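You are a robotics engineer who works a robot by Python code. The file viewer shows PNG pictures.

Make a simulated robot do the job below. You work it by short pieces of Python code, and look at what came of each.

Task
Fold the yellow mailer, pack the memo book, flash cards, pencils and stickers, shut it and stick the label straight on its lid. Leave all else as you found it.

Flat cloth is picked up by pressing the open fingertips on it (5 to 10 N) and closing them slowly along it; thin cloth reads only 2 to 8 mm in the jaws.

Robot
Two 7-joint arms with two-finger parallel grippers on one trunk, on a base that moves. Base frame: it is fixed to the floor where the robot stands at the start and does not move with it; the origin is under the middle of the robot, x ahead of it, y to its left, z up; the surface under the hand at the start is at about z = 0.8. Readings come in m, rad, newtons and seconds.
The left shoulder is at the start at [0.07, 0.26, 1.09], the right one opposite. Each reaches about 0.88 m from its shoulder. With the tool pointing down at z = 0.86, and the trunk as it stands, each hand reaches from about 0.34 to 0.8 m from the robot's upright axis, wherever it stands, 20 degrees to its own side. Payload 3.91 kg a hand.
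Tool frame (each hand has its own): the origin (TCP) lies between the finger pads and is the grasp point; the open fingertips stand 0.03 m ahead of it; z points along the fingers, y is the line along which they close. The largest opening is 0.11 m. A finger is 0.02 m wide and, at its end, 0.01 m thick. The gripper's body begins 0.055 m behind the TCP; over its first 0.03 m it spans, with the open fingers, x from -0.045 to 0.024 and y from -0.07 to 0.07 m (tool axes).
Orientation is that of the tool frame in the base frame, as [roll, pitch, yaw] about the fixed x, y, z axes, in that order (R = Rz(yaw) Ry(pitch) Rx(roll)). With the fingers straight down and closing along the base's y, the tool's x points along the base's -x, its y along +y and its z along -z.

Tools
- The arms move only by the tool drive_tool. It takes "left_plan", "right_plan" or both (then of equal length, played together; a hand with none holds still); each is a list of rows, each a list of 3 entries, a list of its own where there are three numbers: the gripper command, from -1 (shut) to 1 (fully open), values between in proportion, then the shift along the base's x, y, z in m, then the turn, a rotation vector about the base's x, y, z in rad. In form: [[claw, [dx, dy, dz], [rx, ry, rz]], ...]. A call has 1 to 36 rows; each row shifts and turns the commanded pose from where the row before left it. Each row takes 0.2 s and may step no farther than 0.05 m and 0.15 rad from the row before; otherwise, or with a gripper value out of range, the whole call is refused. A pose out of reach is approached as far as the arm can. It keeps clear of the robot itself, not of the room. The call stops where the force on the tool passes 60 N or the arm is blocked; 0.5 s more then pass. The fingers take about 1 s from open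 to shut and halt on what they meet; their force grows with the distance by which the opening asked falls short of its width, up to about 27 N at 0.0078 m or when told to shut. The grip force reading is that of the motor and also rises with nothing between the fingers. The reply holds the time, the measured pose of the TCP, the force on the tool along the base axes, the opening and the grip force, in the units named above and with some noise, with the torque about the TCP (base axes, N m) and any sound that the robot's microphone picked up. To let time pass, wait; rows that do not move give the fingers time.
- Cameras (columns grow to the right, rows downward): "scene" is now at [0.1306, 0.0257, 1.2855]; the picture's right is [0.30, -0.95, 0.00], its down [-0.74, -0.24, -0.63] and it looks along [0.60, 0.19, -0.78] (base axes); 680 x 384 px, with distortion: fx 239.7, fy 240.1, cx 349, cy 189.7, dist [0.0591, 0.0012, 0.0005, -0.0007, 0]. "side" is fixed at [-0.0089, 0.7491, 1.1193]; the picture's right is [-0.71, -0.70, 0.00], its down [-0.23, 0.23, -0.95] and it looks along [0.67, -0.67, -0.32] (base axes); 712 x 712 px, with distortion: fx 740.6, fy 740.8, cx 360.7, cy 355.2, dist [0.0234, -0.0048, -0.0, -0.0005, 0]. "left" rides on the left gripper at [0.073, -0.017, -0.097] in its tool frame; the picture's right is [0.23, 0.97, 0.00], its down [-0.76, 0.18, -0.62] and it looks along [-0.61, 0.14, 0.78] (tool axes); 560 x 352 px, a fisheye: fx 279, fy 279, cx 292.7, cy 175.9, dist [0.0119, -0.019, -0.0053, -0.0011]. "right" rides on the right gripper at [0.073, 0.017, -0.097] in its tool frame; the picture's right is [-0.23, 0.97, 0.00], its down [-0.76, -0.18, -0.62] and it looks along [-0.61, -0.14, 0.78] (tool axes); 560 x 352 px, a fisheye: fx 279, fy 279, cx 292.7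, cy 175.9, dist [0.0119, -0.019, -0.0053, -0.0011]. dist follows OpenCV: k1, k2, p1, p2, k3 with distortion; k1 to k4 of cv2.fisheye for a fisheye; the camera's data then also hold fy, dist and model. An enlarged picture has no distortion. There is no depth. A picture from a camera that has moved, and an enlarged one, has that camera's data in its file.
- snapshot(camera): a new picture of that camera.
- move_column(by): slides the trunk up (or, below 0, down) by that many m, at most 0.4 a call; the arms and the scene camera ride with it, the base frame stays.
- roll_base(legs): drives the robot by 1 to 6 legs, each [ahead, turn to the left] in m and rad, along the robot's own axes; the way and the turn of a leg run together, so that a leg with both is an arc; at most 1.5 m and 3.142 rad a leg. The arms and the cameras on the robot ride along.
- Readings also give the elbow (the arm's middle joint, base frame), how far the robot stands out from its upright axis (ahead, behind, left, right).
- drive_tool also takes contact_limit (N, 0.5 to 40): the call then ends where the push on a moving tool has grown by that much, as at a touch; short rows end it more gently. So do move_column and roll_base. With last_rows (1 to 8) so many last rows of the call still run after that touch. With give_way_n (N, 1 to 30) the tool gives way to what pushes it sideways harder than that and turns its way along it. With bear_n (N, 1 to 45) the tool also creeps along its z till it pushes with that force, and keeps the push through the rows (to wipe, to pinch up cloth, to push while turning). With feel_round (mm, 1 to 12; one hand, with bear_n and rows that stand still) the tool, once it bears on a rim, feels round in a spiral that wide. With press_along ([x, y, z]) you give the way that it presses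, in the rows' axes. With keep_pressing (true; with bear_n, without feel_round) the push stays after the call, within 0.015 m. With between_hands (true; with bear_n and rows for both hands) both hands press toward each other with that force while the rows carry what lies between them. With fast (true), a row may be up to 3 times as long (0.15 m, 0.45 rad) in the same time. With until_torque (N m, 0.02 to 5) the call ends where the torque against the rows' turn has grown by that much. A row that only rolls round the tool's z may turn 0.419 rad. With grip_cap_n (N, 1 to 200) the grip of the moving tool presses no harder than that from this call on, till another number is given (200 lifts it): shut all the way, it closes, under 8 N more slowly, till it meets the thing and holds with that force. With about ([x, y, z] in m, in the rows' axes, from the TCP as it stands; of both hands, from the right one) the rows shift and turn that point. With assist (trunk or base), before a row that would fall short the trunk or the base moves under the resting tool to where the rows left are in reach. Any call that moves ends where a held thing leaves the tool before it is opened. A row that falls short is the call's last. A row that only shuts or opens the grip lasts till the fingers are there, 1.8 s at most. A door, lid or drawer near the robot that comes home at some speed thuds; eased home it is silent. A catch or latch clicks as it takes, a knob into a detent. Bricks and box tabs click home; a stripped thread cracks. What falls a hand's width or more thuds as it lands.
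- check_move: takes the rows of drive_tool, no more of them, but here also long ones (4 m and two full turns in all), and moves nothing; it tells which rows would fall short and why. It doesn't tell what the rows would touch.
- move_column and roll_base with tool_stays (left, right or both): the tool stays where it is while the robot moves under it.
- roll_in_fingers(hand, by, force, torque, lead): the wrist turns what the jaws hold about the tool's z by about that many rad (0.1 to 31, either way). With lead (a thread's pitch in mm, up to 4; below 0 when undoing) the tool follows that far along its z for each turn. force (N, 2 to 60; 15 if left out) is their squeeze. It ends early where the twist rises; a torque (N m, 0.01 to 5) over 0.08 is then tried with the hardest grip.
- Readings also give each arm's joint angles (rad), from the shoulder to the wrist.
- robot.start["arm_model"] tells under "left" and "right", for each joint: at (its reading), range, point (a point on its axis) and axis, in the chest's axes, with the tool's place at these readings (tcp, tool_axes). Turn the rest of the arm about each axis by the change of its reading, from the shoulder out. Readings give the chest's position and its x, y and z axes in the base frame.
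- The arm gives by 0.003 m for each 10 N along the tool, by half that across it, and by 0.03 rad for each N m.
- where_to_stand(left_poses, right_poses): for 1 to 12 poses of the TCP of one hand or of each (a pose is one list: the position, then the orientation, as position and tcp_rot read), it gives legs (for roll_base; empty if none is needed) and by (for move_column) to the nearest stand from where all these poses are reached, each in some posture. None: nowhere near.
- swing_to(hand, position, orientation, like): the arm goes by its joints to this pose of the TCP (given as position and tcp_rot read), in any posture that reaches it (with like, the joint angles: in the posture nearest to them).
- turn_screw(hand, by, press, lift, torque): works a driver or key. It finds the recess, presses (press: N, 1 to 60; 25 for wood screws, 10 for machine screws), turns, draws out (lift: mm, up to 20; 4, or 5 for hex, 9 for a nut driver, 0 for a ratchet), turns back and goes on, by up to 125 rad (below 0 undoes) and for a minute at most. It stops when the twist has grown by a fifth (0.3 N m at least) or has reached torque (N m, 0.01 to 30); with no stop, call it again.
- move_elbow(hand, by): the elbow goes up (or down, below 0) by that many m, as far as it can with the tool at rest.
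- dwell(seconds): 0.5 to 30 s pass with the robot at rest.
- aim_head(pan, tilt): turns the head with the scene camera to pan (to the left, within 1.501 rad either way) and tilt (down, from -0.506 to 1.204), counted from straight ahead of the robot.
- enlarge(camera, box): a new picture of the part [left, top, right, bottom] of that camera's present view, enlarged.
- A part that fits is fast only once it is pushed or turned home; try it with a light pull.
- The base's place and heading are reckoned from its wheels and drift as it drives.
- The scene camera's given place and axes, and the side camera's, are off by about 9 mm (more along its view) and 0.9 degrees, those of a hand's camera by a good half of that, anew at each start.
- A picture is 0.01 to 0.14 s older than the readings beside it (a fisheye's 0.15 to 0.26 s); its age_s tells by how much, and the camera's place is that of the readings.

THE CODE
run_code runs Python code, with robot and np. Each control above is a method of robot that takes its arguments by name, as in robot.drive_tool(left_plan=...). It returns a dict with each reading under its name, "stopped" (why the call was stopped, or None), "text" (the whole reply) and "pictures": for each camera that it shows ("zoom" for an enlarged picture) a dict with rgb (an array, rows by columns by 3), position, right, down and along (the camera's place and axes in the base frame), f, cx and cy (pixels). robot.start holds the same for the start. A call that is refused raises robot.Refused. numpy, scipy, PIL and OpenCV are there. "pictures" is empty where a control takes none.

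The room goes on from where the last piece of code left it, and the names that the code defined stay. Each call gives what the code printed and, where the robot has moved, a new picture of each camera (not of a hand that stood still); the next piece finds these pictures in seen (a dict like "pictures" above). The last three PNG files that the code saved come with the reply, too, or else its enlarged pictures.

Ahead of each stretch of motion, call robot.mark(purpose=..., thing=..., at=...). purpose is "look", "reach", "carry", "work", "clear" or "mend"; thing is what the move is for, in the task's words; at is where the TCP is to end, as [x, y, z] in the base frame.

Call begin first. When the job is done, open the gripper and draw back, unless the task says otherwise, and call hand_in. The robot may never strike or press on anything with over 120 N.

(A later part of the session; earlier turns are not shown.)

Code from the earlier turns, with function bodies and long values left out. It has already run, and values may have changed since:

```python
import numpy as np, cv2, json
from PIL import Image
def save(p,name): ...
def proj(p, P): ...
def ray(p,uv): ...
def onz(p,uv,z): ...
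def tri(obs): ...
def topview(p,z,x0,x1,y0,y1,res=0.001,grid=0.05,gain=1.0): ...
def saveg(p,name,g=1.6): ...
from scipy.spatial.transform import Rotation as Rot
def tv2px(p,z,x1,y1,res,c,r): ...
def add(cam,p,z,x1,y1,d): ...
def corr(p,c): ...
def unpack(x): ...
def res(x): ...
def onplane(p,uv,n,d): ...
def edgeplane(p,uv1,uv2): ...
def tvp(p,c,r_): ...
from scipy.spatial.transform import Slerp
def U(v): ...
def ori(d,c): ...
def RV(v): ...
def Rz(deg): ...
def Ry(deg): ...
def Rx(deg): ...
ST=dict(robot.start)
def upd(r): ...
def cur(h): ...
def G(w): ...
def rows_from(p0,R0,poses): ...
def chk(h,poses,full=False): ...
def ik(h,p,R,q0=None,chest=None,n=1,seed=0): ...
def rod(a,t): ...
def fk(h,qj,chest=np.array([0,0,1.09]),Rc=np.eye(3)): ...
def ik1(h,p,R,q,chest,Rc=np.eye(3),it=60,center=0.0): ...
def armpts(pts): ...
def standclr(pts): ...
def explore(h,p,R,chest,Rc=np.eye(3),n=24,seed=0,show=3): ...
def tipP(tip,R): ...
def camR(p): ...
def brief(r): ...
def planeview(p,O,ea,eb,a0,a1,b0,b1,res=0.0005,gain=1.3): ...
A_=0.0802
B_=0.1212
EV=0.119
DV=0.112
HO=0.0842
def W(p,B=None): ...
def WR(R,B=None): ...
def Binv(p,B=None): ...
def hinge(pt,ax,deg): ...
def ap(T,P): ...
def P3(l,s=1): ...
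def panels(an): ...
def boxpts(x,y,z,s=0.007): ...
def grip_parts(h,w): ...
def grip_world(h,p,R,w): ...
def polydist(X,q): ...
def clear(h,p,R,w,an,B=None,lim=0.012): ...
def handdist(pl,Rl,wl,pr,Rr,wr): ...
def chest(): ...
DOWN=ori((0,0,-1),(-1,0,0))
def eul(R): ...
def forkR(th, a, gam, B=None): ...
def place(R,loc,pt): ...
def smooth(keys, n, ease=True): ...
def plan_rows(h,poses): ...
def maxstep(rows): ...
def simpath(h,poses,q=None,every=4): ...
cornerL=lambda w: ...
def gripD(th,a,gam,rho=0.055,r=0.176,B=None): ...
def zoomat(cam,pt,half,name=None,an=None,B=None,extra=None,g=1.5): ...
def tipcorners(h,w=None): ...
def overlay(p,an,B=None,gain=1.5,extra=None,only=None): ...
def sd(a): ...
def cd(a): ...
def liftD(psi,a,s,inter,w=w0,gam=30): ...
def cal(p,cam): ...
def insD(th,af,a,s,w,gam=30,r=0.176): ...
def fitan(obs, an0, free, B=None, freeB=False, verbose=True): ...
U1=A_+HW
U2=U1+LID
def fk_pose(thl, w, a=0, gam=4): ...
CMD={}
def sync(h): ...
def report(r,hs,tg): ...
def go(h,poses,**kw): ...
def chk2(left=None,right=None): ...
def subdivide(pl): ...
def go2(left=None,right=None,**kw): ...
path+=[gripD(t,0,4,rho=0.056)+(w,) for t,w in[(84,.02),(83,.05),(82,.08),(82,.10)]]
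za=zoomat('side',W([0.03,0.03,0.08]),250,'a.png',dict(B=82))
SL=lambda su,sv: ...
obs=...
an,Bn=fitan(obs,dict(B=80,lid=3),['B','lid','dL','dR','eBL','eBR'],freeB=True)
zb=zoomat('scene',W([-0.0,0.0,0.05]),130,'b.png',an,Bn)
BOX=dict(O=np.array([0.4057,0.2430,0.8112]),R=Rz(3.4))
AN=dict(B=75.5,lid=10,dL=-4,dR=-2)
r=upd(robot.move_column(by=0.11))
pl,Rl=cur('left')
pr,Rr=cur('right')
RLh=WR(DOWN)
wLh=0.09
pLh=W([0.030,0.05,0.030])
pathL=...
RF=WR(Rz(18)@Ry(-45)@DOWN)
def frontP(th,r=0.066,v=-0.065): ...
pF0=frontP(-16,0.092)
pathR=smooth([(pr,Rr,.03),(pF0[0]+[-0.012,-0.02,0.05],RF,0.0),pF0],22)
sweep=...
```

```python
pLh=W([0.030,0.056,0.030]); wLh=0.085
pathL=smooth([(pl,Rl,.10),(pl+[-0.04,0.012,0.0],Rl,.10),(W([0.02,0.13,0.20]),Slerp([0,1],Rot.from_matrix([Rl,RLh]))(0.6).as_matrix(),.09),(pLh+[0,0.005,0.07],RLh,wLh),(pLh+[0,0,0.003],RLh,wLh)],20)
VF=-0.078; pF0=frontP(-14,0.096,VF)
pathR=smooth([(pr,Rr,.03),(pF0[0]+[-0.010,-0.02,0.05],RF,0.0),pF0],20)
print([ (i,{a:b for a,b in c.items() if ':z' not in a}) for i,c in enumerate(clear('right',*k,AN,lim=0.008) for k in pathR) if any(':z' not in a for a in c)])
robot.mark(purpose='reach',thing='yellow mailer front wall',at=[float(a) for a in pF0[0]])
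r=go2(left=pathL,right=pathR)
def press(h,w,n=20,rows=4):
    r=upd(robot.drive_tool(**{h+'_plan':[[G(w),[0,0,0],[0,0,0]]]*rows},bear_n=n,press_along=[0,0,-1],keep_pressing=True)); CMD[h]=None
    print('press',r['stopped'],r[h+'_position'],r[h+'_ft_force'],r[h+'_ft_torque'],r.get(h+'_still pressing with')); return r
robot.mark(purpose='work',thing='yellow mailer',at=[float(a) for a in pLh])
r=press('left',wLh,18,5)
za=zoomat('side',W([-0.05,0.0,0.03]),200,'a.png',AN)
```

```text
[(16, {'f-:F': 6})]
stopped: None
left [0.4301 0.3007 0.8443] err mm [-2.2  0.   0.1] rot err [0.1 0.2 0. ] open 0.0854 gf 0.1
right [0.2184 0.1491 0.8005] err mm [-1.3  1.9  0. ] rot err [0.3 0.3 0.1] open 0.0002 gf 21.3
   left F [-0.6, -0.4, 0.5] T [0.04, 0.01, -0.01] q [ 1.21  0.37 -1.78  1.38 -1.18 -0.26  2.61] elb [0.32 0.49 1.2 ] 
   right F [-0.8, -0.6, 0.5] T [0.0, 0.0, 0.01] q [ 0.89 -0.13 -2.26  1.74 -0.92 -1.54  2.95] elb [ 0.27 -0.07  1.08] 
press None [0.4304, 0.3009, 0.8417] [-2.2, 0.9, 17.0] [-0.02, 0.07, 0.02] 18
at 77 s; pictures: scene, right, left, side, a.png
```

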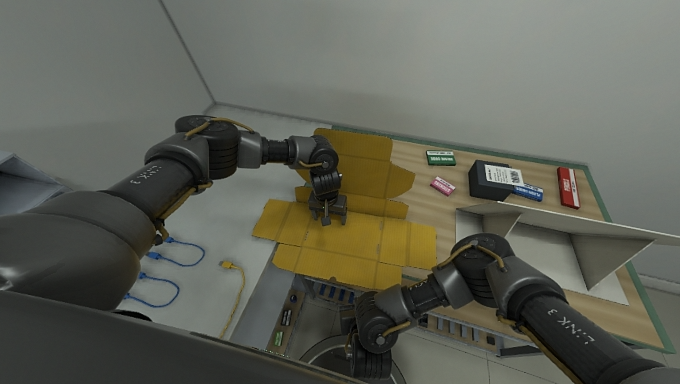

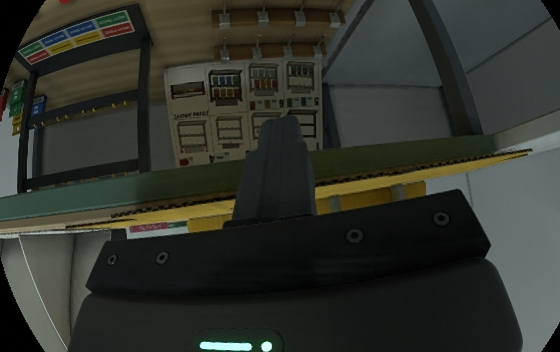

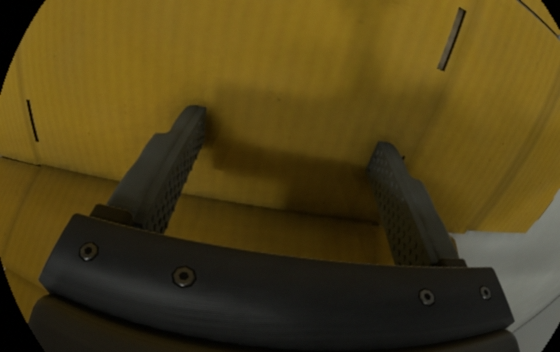

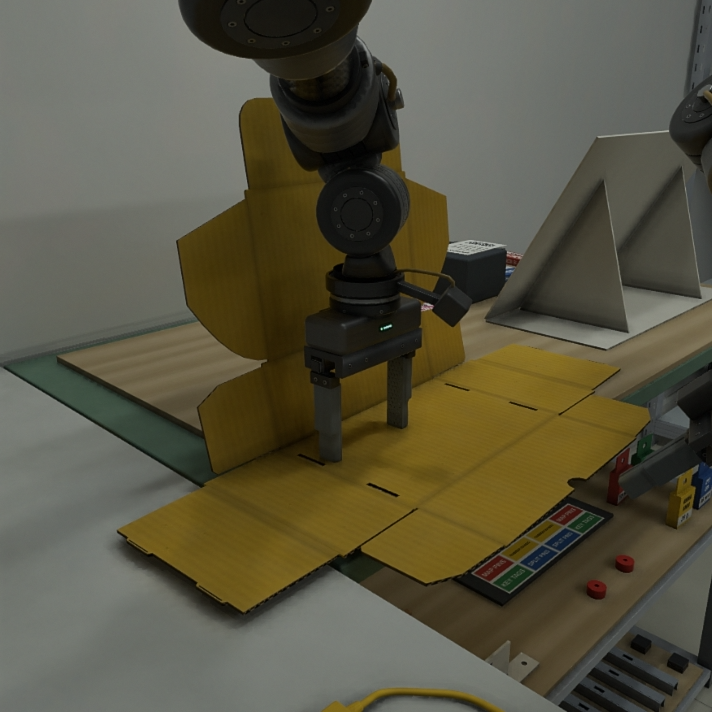

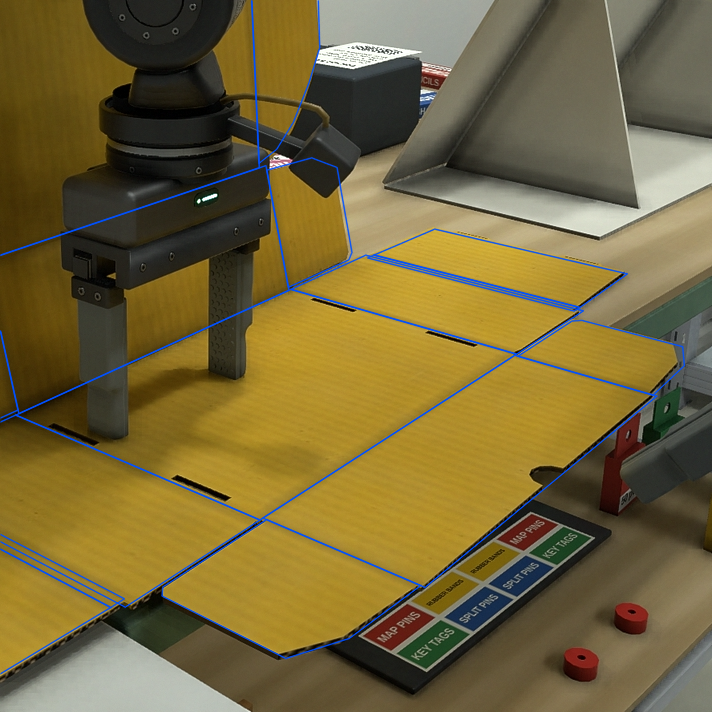

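```python
sweep=[frontP(t,r_,VF) for t,r_ in[(-14,.088),(-12,.077),(-5,.070),(6,.067),(19,.066),(33,.066),(47,.066),(61,.066),(75,.066),(89,.066),(102,.066),(114,.066),(123,.066),(129,.066),(132,.066)]]
print(handdist(*cur('left'),wLh,*sweep[-1]))
robot.mark(purpose='work',thing='yellow mailer front wall',at=[float(a) for a in sweep[-1][0]])
r=go('right',sweep+[sweep[-1]]*6)
za=zoomat('side',W([-0.05,0.03,0.03]),170,'a.png',dict(AN,F=132),extra=tipcorners('right')); zb=zoomat('left',W([-0.04,0.05,0.04]),170,'b.png',dict(AN,F=132))
```

```text
0.03592458400039188
stopped: None
right [0.3489 0.1561 0.8867] err mm [-1.6  1.1  1.5] rot err [ 0.3  0.5 -0. ] open 0.0002 gf 21.2
   left F [2.34, -0.92, 17.58] T [0.08, -0.02, 0.38] q [ 1.21  0.36 -1.77  1.36 -1.17 -0.26  2.6 ] elb [0.32 0.48 1.2 ] 18
   right F [-4.56, 0.74, -1.52] T [0.05, 0.09, -0.02] q [ 1.05  0.09 -1.92  1.82 -0.7  -1.32  2.42] elb [ 0.32 -0.15  1.14]
at 81 s; pictures: scene, right, side, a.png, b.png
```

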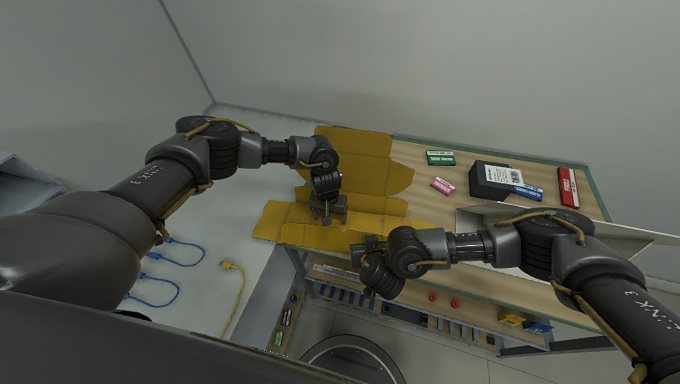

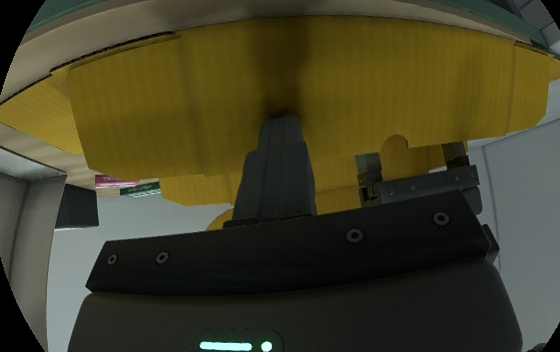

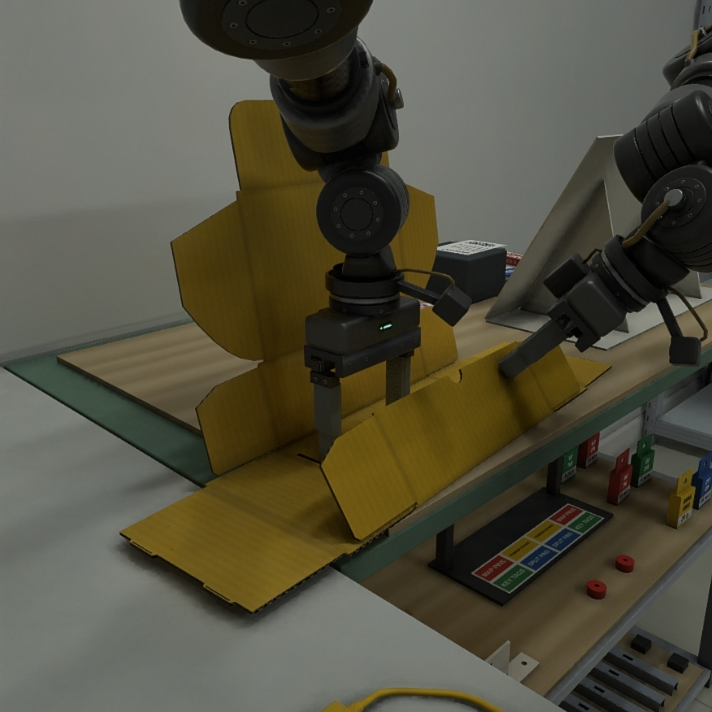

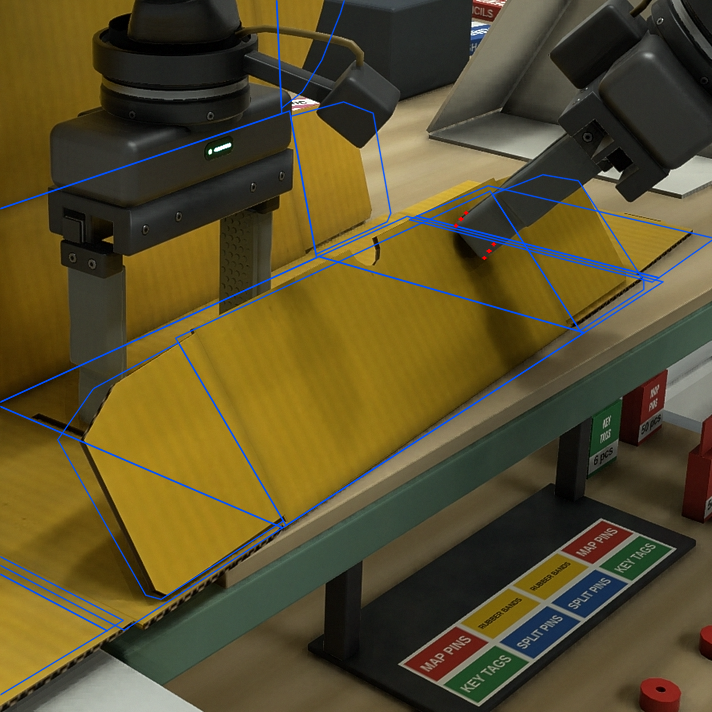

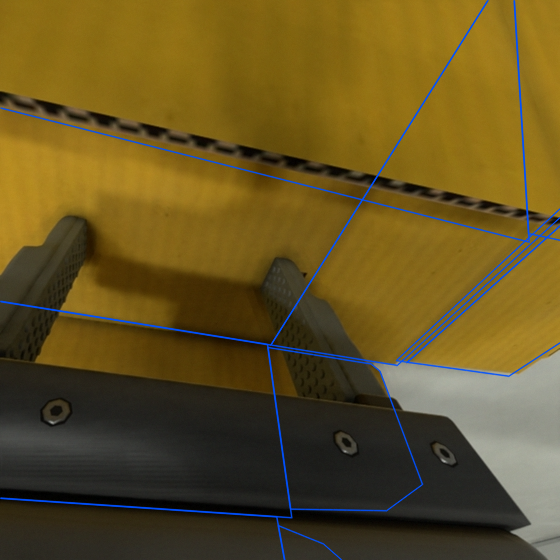

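```python
p,R=CMD['right']; ex=BOX['R'][:,0]
path=[(p+ex*a+[0,0,b],R,0.0) for a,b in[(0.001,-0.004),(0.003,-0.008),(0.0055,-0.012),(0.007,-0.0145)]]
r=go('right',path+[path[-1]]*10)
za=zoomat('side',W([-0.05,0.03,0.03]),170,'a.png',dict(AN,F=140),extra=tipcorners('right'))
```

```text
stopped: None
right [0.3573 0.1569 0.874 ] err mm [-0.2  1.5  3.3] rot err [ 0.4 -0.1 -0. ] open 0.0002 gf 20.8
   left F [2.57, -0.71, 16.8] T [0.01, -0.02, 0.36] q [ 1.21  0.36 -1.77  1.36 -1.17 -0.26  2.6 ] elb [0.32 0.48 1.2 ] 18
   right F [-0.2, 1.41, 7.16] T [0.02, -0.13, 0.0] q [ 1.1   0.06 -2.03  1.78 -0.59 -1.28  2.42] elb [ 0.33 -0.14  1.16]
at 84 s; pictures: scene, right, side, a.png
```

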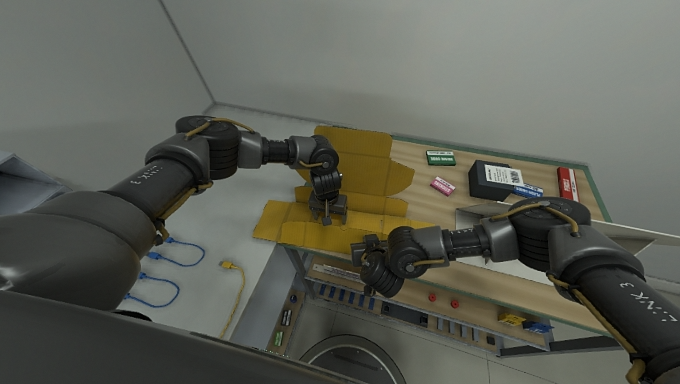

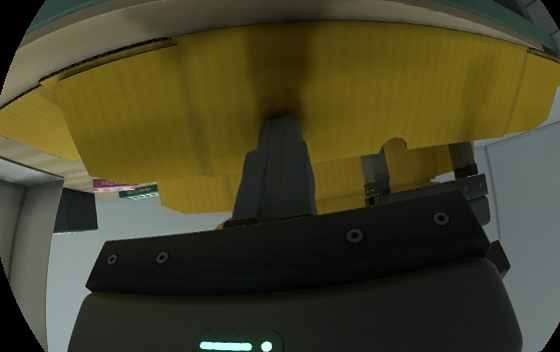

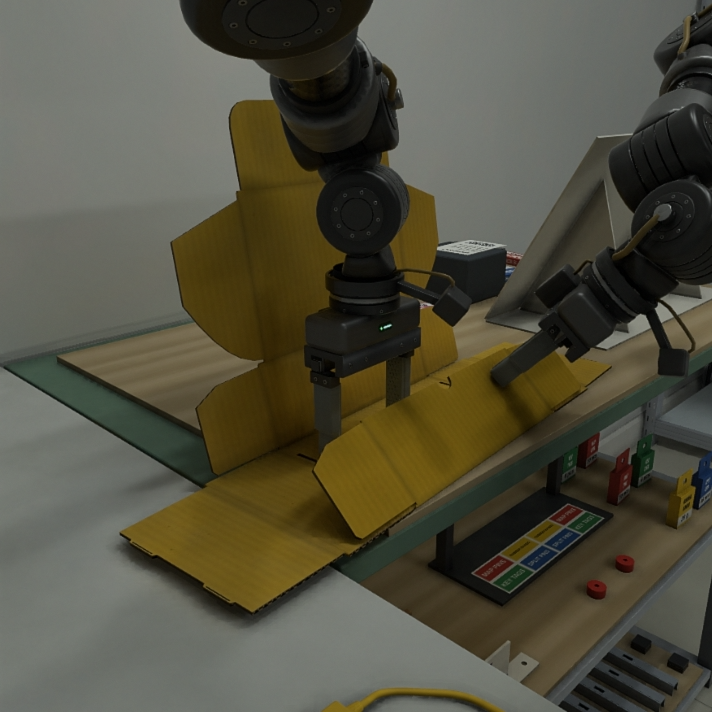

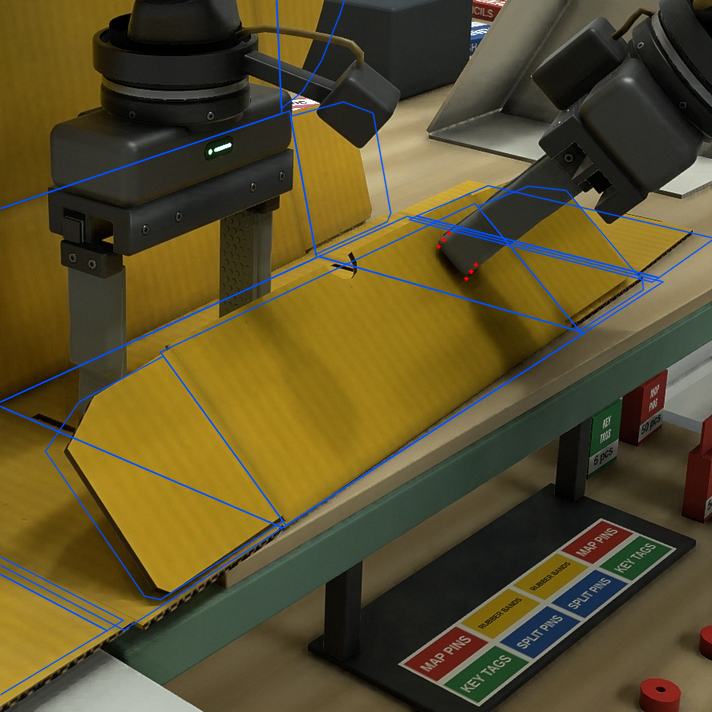

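```python
RE1=WR(ori((0.30,0.33,-0.9),(-1,0,0)))
def earpt(side,wall,wang,eps,rho,r,B=None):
    s=1 if side=='L' else -1; k='e'+wall+side; _,T=panels({wall:wang,k:eps}); su=-1 if wall=='F' else 1
    X=W(ap(T[k],[su*(A_+r),s*(EV+rho),-0.003]),B); n=(B or BOX)['R']@T[k][:3,2]; return X,n
TIP=np.array([[x,y,0.03] for x in(.01,-.01) for y in(.01,-.01)])
def tipon(X,n,R,gap=0.0):
    k=TIP[np.argmax((TIP@R.T)@n)]; mid=np.array([0,0,0.03]); off=((k-mid)@R.T)@n
    return X-n*(off+gap)-R@mid
X,n=earpt('R','F',75,0,0.056,0.035); pE0=tipon(X,n,RE1,0.018)
back=[frontP(t,r_,VF) for t,r_ in[(134,.063),(122,.065),(108,.066),(94,.066),(80,.066),(68,.066)]]
path=back+smooth([back[-1],(back[-1][0]*0.5+pE0*0.5+[-0.012,0,0],Slerp([0,1],Rot.from_matrix([RF,RE1]))(0.5).as_matrix(),0),(pE0,RE1,0)],8,ease=False)
print([(i,{a:b for a,b in clear('right',*k,dict(AN,F=75),lim=0.008).items()}) for i,k in enumerate(path[6:])]); print(chk2(right=path)); simpath('right',path,every=7)
robot.mark(purpose='reach',thing='yellow mailer front right ear',at=[float(a) for a in pE0])
r=go('right',path)
za=zoomat('side',W([-0.02,0.0,0.05]),220,'a.png',dict(AN,F=75),extra=tipcorners('right')); zb=zoomat('scene',W([-0.02,-0.02,0.04]),110,'b.png',dict(AN,F=75))
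```

```text
[(0, {}), (1, {}), (2, {}), (3, {}), (4, {}), (5, {}), (6, {}), (7, {})]
every row is in reach
6 e 0.000 [ 0.81  0.19 -1.79  2.   -0.68 -1.54  2.26] elb [ 0.26 -0.18  1.07] wr [0.15 0.09 1.03] stand 0.18
13 e 0.000 [ 0.32  0.32 -0.77  2.   -1.44 -1.09  2.38] elb [ 0.13 -0.25  1.  ] wr [ 0.24 -0.01  1.03] stand 0.17
stopped: None
right [0.2863 0.0526 0.8638] err mm [-1.6  1.8  0.2] rot err [-0.   0.2 -0. ] open 0.0002 gf 20.8
   left F [1.8, -0.1, 17.8] T [0.01, -0.01, 0.3] q [ 1.2   0.36 -1.78  1.36 -1.17 -0.26  2.6 ] elb [0.32 0.48 1.2 ] 18
   right F [0.7, 0.5, 0.0] T [0.0, -0.04, -0.01] q [ 0.4   0.38 -0.92  2.01 -1.36 -1.06  2.45] elb [ 0.15 -0.26  1.01]
at 88 s; pictures: scene, right, side, a.png, b.png
```

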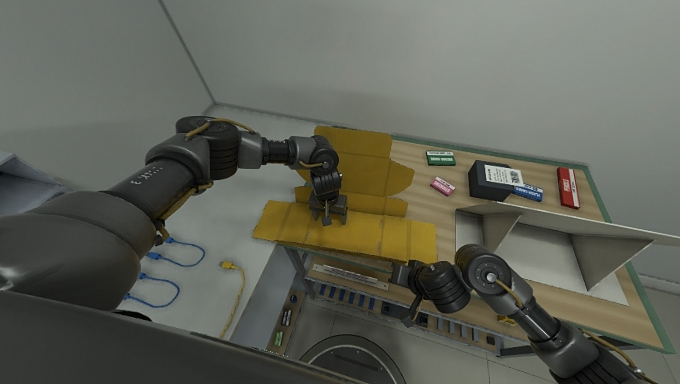

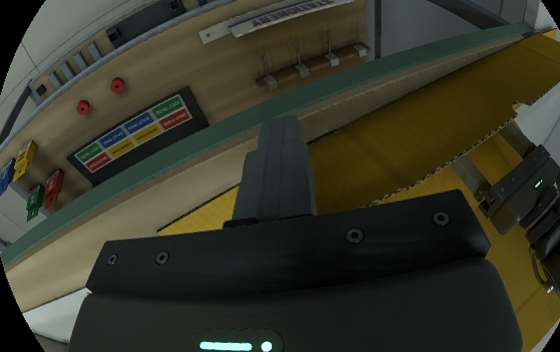

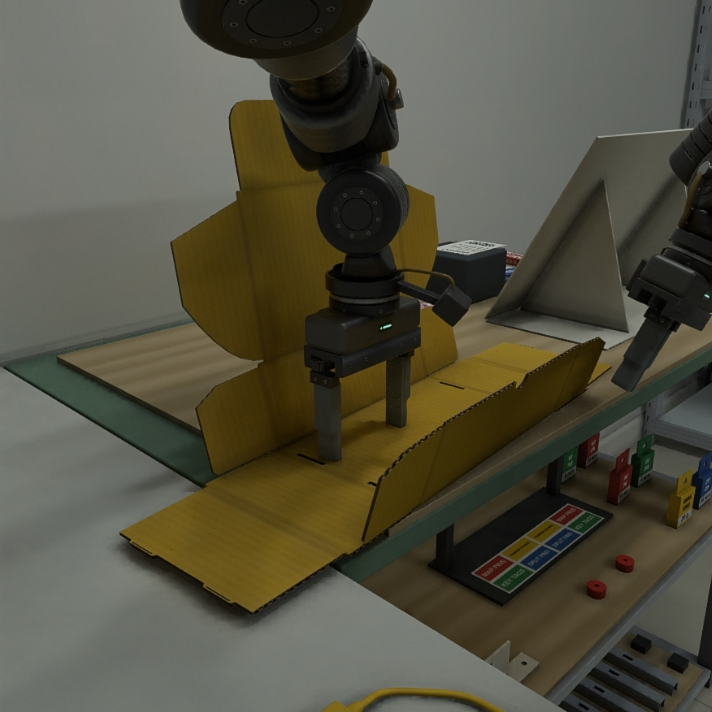

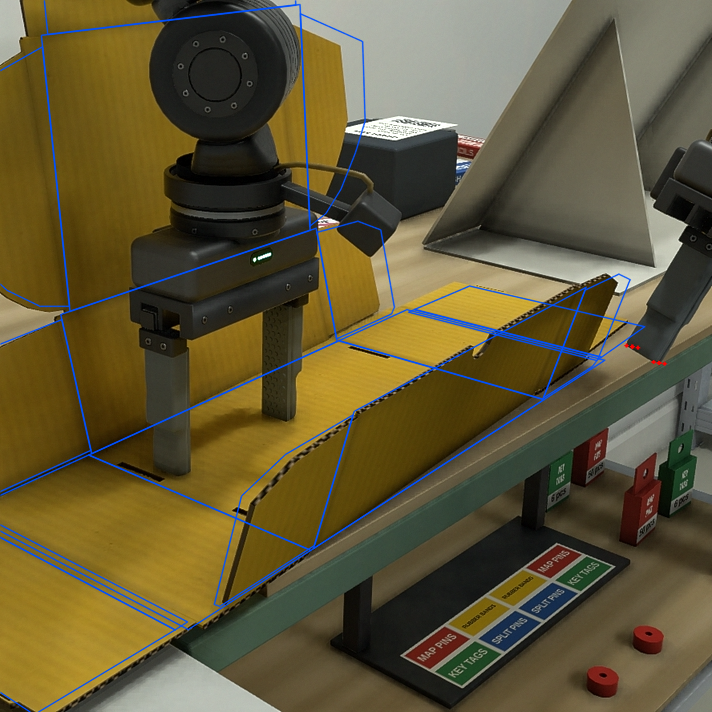

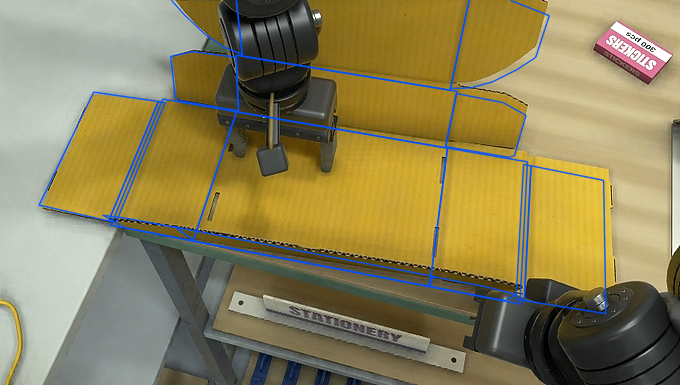

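```python
zl=zoomat('left',W([0.0,0.08,0.0]),170,'c.png')
obs=[(zb,'iR',(.0735,-.2915),(611,170)),(zb,'iL',(.0735,.2915),(94,96)),(zb,'iL',(-.0735,.2915),(42,208)),(zb,'base',SL(-1,1),(214,206)),(zb,'base',SL(1,-1),(444,170)),(zb,'base',SL(-1,-1),(436,241)),
(za,'base',SL(1,1),(142,471)),(za,'base',SL(1,-1),(370,351)),(za,'oL',(-A_,B_+HO+.004),(197,626)),
(za,'F',(-U1,EV,-.0015),(356,411)),(za,'F',(-U1,0,-.0015),(477,345)),(za,'eFL',(-A_-.068,.194,-.0015),(251,504)),(za,'eFR',(-A_-.068,-.194,-.0015),(616,280)),(zb,'F',(-U1,0,-.0015),(310,251)),
(za,'eBR',(A_+.066,-.194),(367,234)),(zb,'eBR',(A_+.066,-.194),(528,105)),(zb,'eBL',(A_+.066,.194),(171,57)),(za,'dR',(U1+.123,-.186),(340,45)),(zb,'dR',(U1+.066,-.186),(536,51))]
an,Bn=fitan(obs,dict(AN,F=75),['F','B','lid','eFL','eFR','eBL','eBR'],freeB=True)
print(Bn['O'],np.degrees(np.arctan2(Bn['R'][1,0],Bn['R'][0,0])))
Image.fromarray(overlay(za,an,Bn)).save('a.png');Image.fromarray(overlay(zb,an,Bn)).save('b.png');Image.fromarray(overlay(zl,an,Bn,extra=tipcorners('left'))).save('c.png')
```

```text
{'F': 74.6, 'B': 84.9, 'lid': -10.6, 'eFL': -1.8, 'eFR': 1.2, 'eBL': -5.9, 'eBR': -9.5} [ 5.8 -3.4  1.4] res [6.4 3.5 1.4 0.4 2.9 2.4 1.7 0.5 1.4 2.6 6.  4.5 4.3 2.2 6.3 1.6 0.2 2.  1.1]
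[0.4115 0.2396 0.8112] 4.783562915835828
at 88 s; pictures: a.png, b.png, c.png
```

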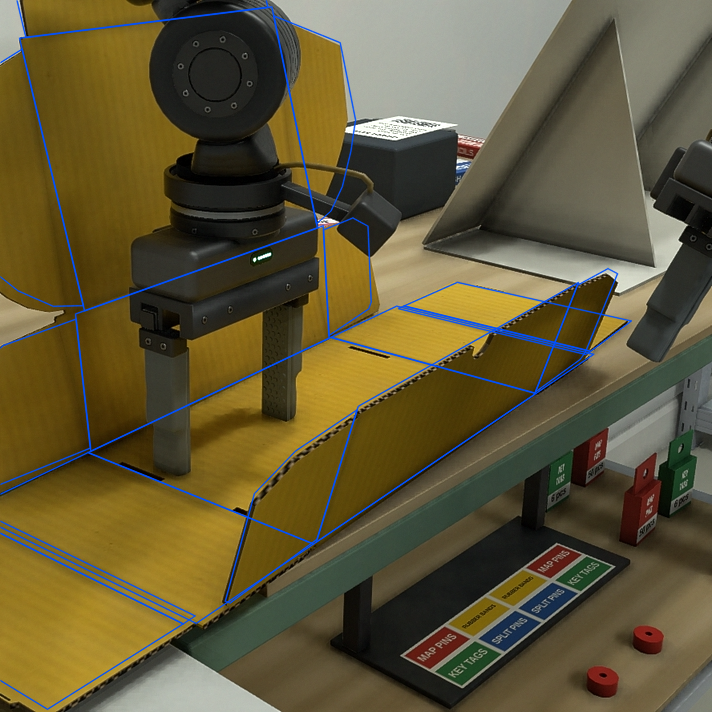

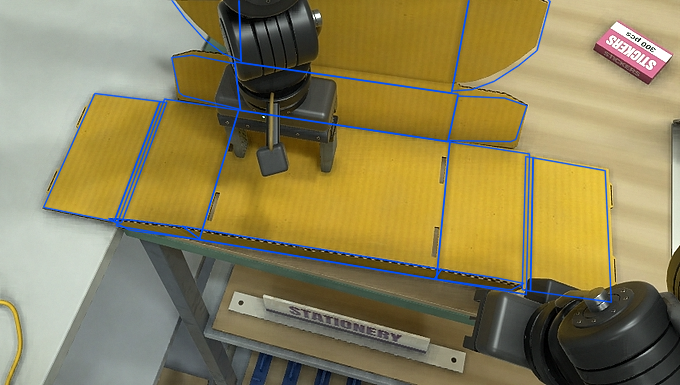

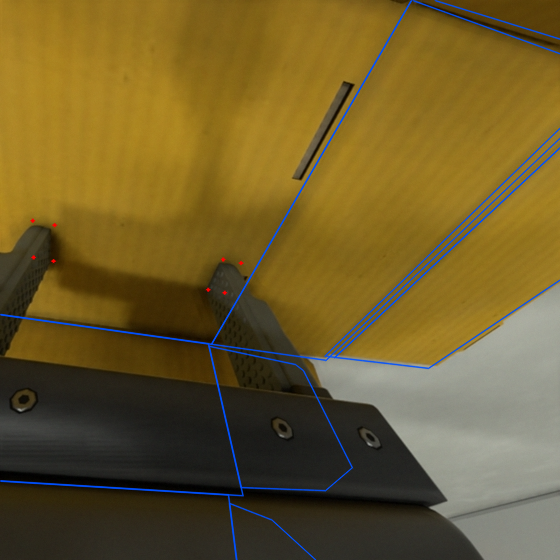

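```python
obs2=obs+[(za,'B',(U1,EV),(58,318)),(za,'lid',(U2,DV),(21,39)),(zl,'base',SL(-1,1),(323,130)),(zl,'base',SL(-1,1),(323,130)),(zl,'oL',(A_,B_+HO+.004),(327,358))]
an,Bn=fitan(obs2,dict(AN,F=75,eFL=-2,eFR=-2,eBL=-1,eBR=-1),['F','B','lid'],freeB=True)
BOX=Bn; AN=an; print(BOX['O'],np.degrees(np.arctan2(Bn['R'][1,0],Bn['R'][0,0])),AN)
Image.fromarray(overlay(za,an,Bn)).save('a.png')
RE1=WR(ori((0.27,0.33,-0.9),(-1,0,0)))
def earsweep(side,wall,wang,R,epss,rho=0.056,r=0.036):
    out=[]
    for e in epss:
        X,n=earpt(side,wall,wang,e,rho,r); out.append((tipon(X,n,R),R,0.0))
    return out
eps=[-6,4,16,29,42,55,68,81,94,106,117,126,132,135]
sw=earsweep('R','F',AN['F'],RE1,eps)
for e,k in zip(eps,sw): print(e,clear('right',*k,dict(AN,eFR=e),lim=0.012),'%.3f'%handdist(*cur('left'),wLh,*k))
print(chk2(right=sw)); simpath('right',sw);
```

```text
{'F': 75.7, 'B': 75.3, 'lid': 5.7} [ 5.  -3.   1.5] res [7.  2.5 0.2 1.3 3.5 2.9 1.3 0.7 0.8 2.6 6.  4.7 5.3 3.1 5.3 2.  1.6 2.9 5.3 2.8 2.4 1.9 1.9 0.6]
[0.4107 0.24   0.8112] 4.920937913462222 {'B': np.float64(75.31751153659515), 'lid': np.float64(5.6589639422944), 'dL': -4, 'dR': -2, 'F': np.float64(75.68905277251288), 'eFL': -2, 'eFR': -2, 'eBL': -1, 'eBR': -1}
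-6 {'f+:eFR': 3, 'f-:eFR': 3} 0.156
4 {'f+:eFR': 3, 'f-:eFR': 5} 0.153
16 {'f+:eFR': 3, 'f-:eFR': 6} 0.149
29 {'f+:eFR': 3, 'f-:eFR': 8} 0.143
42 {'f+:eFR': 3, 'f-:eFR': 10} 0.135
55 {'f+:eFR': 3, 'f-:eFR': 11} 0.125
68 {'f+:eFR': 3} 0.113
81 {'f+:eFR': 3} 0.099
94 {'f+:eFR': 3} 0.088
106 {'f+:eFR': 3, 'f-:eFR': 12} 0.077
117 {'f+:eFR': 3, 'f-:eFR': 11} 0.068
126 {'f+:eFR': 3, 'f-:eFR': 10} 0.060
132 {'f+:eFR': 3, 'f-:eFR': 9} 0.056
135 {'f+:eFR': 3, 'f-:eFR': 9} 0.054
every row is in reach
3 e 0.000 [ 0.58  0.4  -0.98  1.89 -1.32 -0.88  2.43] elb [ 0.21 -0.27  1.05] wr [ 0.3  -0.02  1.05] stand 0.12
7 e 0.000 [ 0.71  0.31 -1.06  1.74 -1.28 -0.84  2.44] elb [ 0.25 -0.23  1.07] wr [0.33 0.02 1.06] stand 0.11
11 e 0.000 [ 0.75  0.22 -1.12  1.68 -1.26 -0.86  2.48] elb [ 0.26 -0.2   1.07] wr [0.33 0.06 1.06] stand 0.12
13 e 0.000 [ 0.75  0.2  -1.14  1.67 -1.25 -0.87  2.49] elb [ 0.26 -0.19  1.07] wr [0.33 0.07 1.06] stand 0.13
at 88 s; pictures: scene, side, a.png
```

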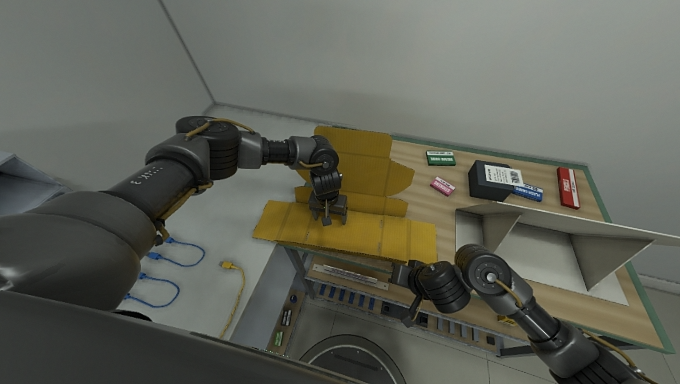

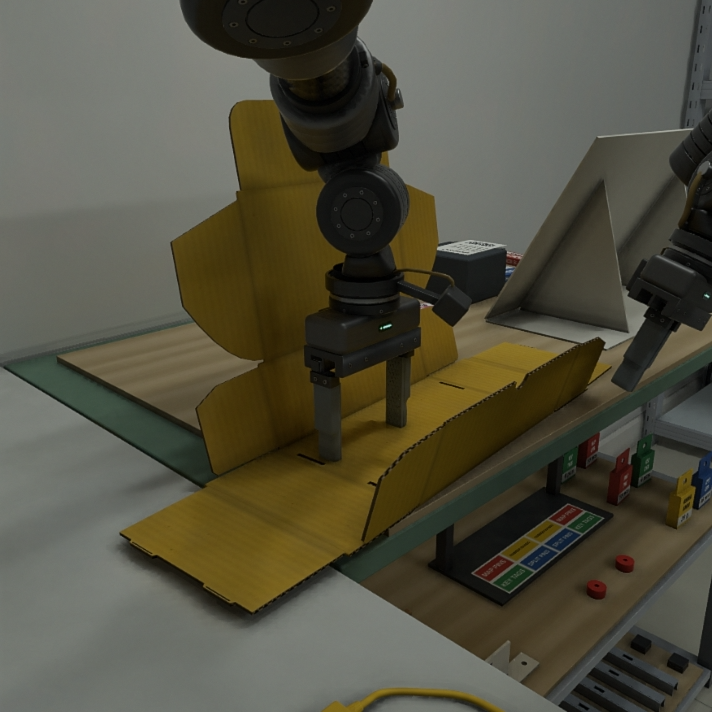

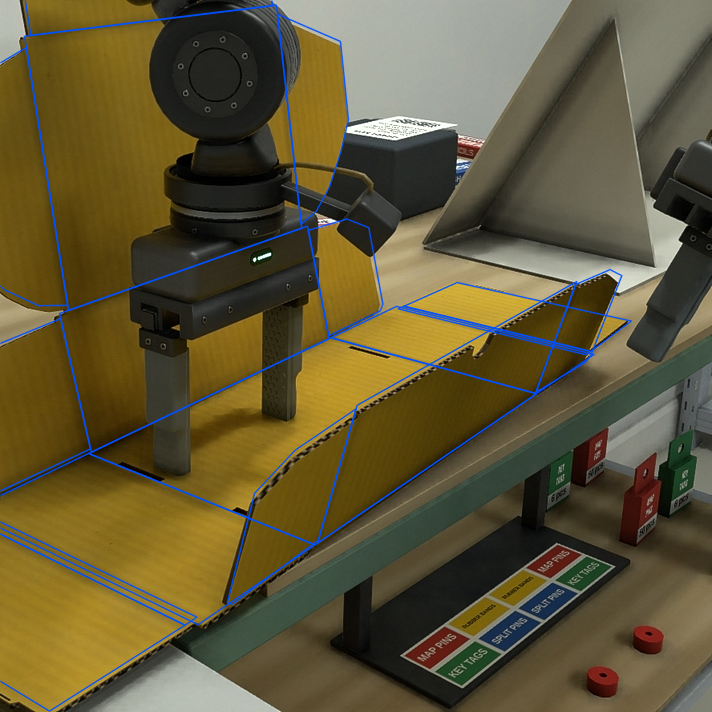

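```python
robot.mark(purpose='work',thing='yellow mailer front right ear',at=[float(a) for a in sw[-1][0]])
r=go('right',sw+[sw[-1]]*6)
za=zoomat('side',W([-0.03,-0.1,0.05]),110,'a.png',dict(AN,eFR=135),extra=tipcorners('right')); zb=zoomat('left',W([-0.04,-0.1,0.04]),120,'b.png',dict(AN,eFR=135))
```

```text
stopped: None
right [0.3733 0.138  0.8866] err mm [1.2 2.9 0.7] rot err [ 0.3  0.1 -0.2] open 0.0002 gf 21.4
   left F [1.71, -0.1, 17.77] T [0.0, -0.06, 0.3] q [ 1.2   0.36 -1.77  1.36 -1.17 -0.26  2.6 ] elb [0.32 0.48 1.2 ] 18
   right F [0.02, -1.35, 0.2] T [-0.03, -0.02, 0.0] q [ 0.73  0.19 -1.1   1.66 -1.27 -0.89  2.48] elb [ 0.26 -0.19  1.07]
at 92 s; pictures: scene, right, side, a.png, b.png
```

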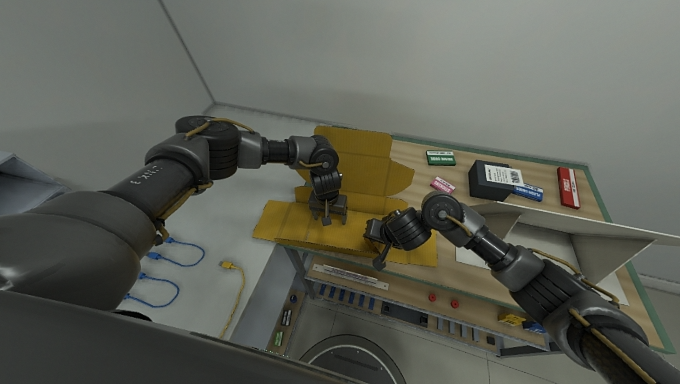

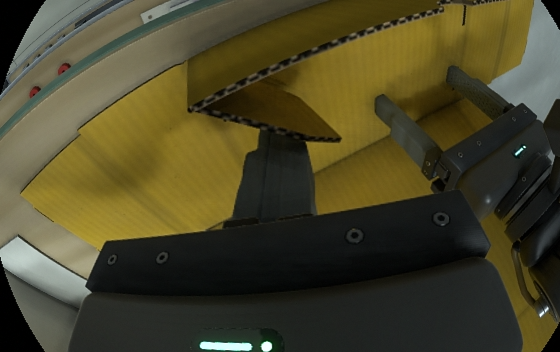

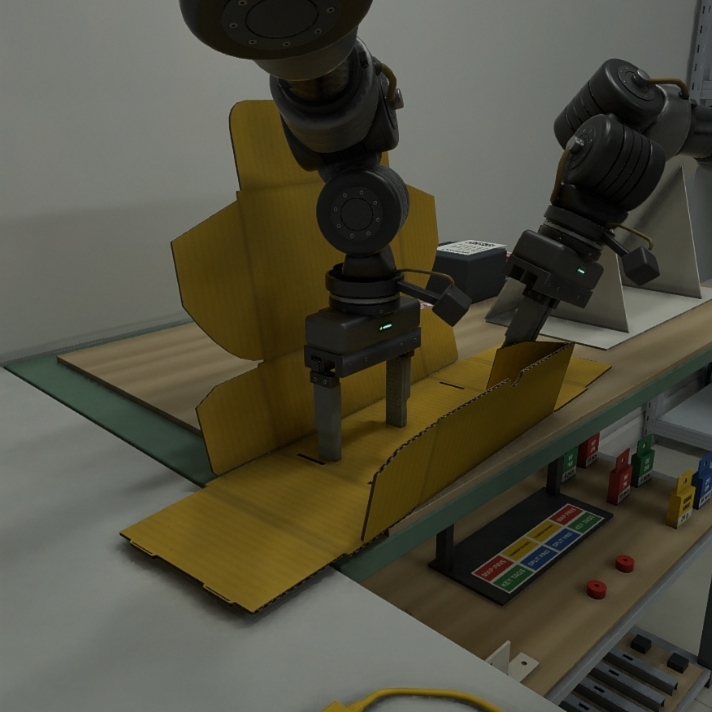

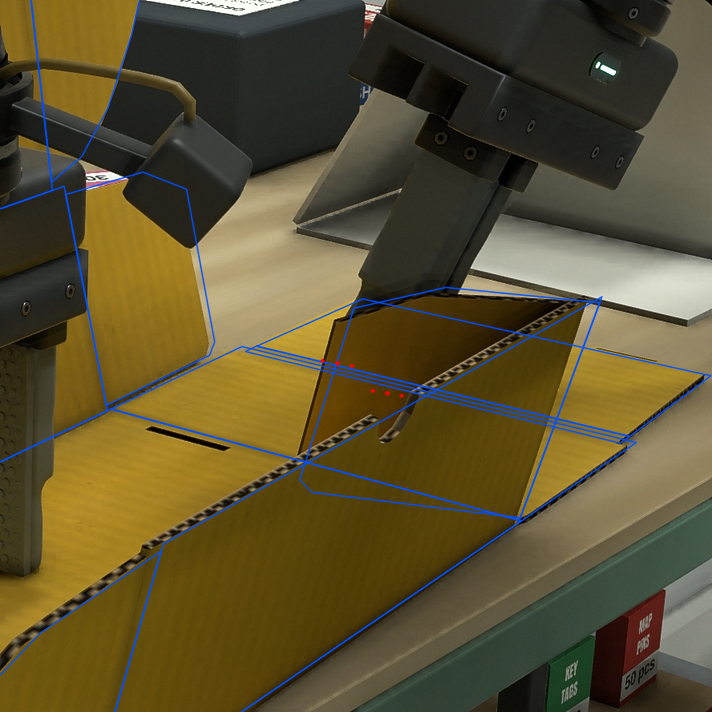

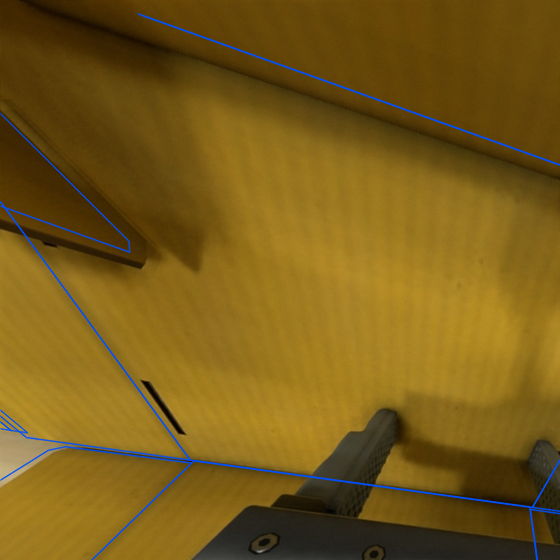

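```python
def backear(side,eps,R,inter=0.002,r=0.036,an=None):
    an=an or AN; s=1 if side=='L' else -1
    # which closed finger's back faces the box middle
    ys=1 if (R[:,1]@BOX['R'][:,1])*(-s)>0 else -1
    E,n=earpt(side,'B',an['B'],eps,0.075,r); f0=np.array([0,ys*0.01,0.018]); vin=-s*BOX['R'][:,1]
    p1=E-R@f0+vin*inter
    X,n=earpt(side,'B',an['B'],eps,0.060,r-0.002); k=np.array([-0.01,ys*0.01,0.03]); p2=X-R@k
    t=np.clip((eps-65)/25,0,1); return p1*(1-t)+p2*t,R,0.0
def RB(tilt,lat=8): return WR(Rx(lat)@Ry(-tilt)@DOWN)
epsB=[0,0,6,14,24,35,47,59,71,83,95,106,116,125,131,135]; tl=np.interp(epsB,[0,20,70,135],[36,35,24,17]); it=np.interp(range(16),[0,1,5,8],[-0.002,0.002,0.002,0])
swB=[backear('R',e,RB(t),i) for e,t,i in zip(epsB,tl,it)]
for e,k in zip(epsB,swB): print(e,clear('right',*k,dict(AN,eFR=76,eBR=e),lim=0.015),'%.3f'%handdist(*cur('left'),wLh,*k))
ret=earsweep('R','F',AN['F'],RE1,[128,114,98,82,66])
pB0=backear('R',0,RB(36),-0.009)
path=ret+smooth([ret[-1],(W([0.0,-0.195,0.075]),RB(27,12),0),(pB0[0]+BOX['R']@[-0.01,-0.006,0.003],RB(35),0),pB0],9,ease=False)
print([(i,clear('right',*k,dict(AN,eFR=76),lim=0.008)) for i,k in enumerate(path[4:])])
print(chk2(right=path+swB)); simpath('right',path+swB,every=3);
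```

```text
0 {'f+:eBR': 2, 'f-:eBR': 11} 0.131
0 {'f+:eBR': 1, 'f-:eBR': 7} 0.127
6 {'f+:eBR': 1, 'f-:eBR': 7} 0.127
14 {'f+:eBR': 1, 'f-:eBR': 7} 0.126
24 {'f+:eBR': 1, 'f-:eBR': 8} 0.122
35 {'f+:eBR': 0, 'f-:eBR': 8} 0.116
47 {'f+:eBR': 0, 'f-:eBR': 9} 0.108
59 {'f+:eBR': 1, 'f-:eBR': 10} 0.098
71 {'f+:eBR': 0, 'f-:eBR': 10} 0.084
83 {'f+:eBR': 1, 'f-:eBR': 10} 0.069
95 {'f+:eBR': 2, 'f-:eBR': 13} 0.057
106 {'f+:eBR': 3, 'f-:eBR': 12} 0.045
116 {'f+:eBR': 3, 'f-:eBR': 12} 0.036
125 {'f+:eBR': 3, 'f-:eBR': 11} 0.027
131 {'f+:eBR': 3, 'f-:eBR': 10} 0.022
135 {'f+:eBR': 3, 'f-:eBR': 10} 0.019
[(0, {}), (1, {}), (2, {}), (3, {}), (4, {}), (5, {}), (6, {}), (7, {}), (8, {}), (9, {'f+:eBR': 7})]
every row is in reach
2 e 0.000 [ 0.74  0.27 -1.1   1.7  -1.26 -0.83  2.46] elb [ 0.26 -0.22  1.07] wr [0.34 0.03 1.06] stand 0.11
5 e 0.000 [ 0.74  0.37 -1.12  1.78 -1.22 -0.86  2.44] elb [ 0.25 -0.25  1.08] wr [0.33 0.   1.06] stand 0.11
8 e 0.000 [ 0.76  0.37 -1.15  1.73 -1.1  -0.99  2.31] elb [ 0.25 -0.26  1.08] wr [0.34 0.   1.05] stand 0.10
11 e 0.000 [ 0.78  0.4  -1.22  1.61 -0.77 -0.98  1.99] elb [ 0.25 -0.27  1.09] wr [ 0.38 -0.01  1.03] stand 0.07
14 e 0.000 [ 0.8   0.35 -1.29  1.47 -0.54 -0.95  1.83] elb [ 0.26 -0.25  1.09] wr [0.4  0.01 1.01] stand 0.07
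17 e 0.000 [ 0.77  0.36 -1.25  1.54 -0.59 -1.01  1.84] elb [ 0.25 -0.25  1.08] wr [0.38 0.01 1.02] stand 0.08
20 e 0.000 [ 0.69  0.28 -1.04  1.59 -0.97 -1.11  2.01] elb [ 0.24 -0.23  1.06] wr [0.37 0.03 1.04] stand 0.09
23 e 0.000 [ 0.67  0.12 -0.9   1.5  -1.32 -1.16  2.2 ] elb [ 0.24 -0.17  1.05] wr [0.36 0.07 1.05] stand 0.11
26 e 0.000 [ 0.72  0.02 -0.89  1.36 -1.36 -1.15  2.21] elb [ 0.26 -0.13  1.07] wr [0.38 0.1  1.06] stand 0.13
29 e 0.000 [ 0.75 -0.03 -0.89  1.25 -1.31 -1.12  2.15] elb [ 0.26 -0.11  1.08] wr [0.39 0.12 1.06] stand 0.13
at 92 s; pictures: scene, side
```

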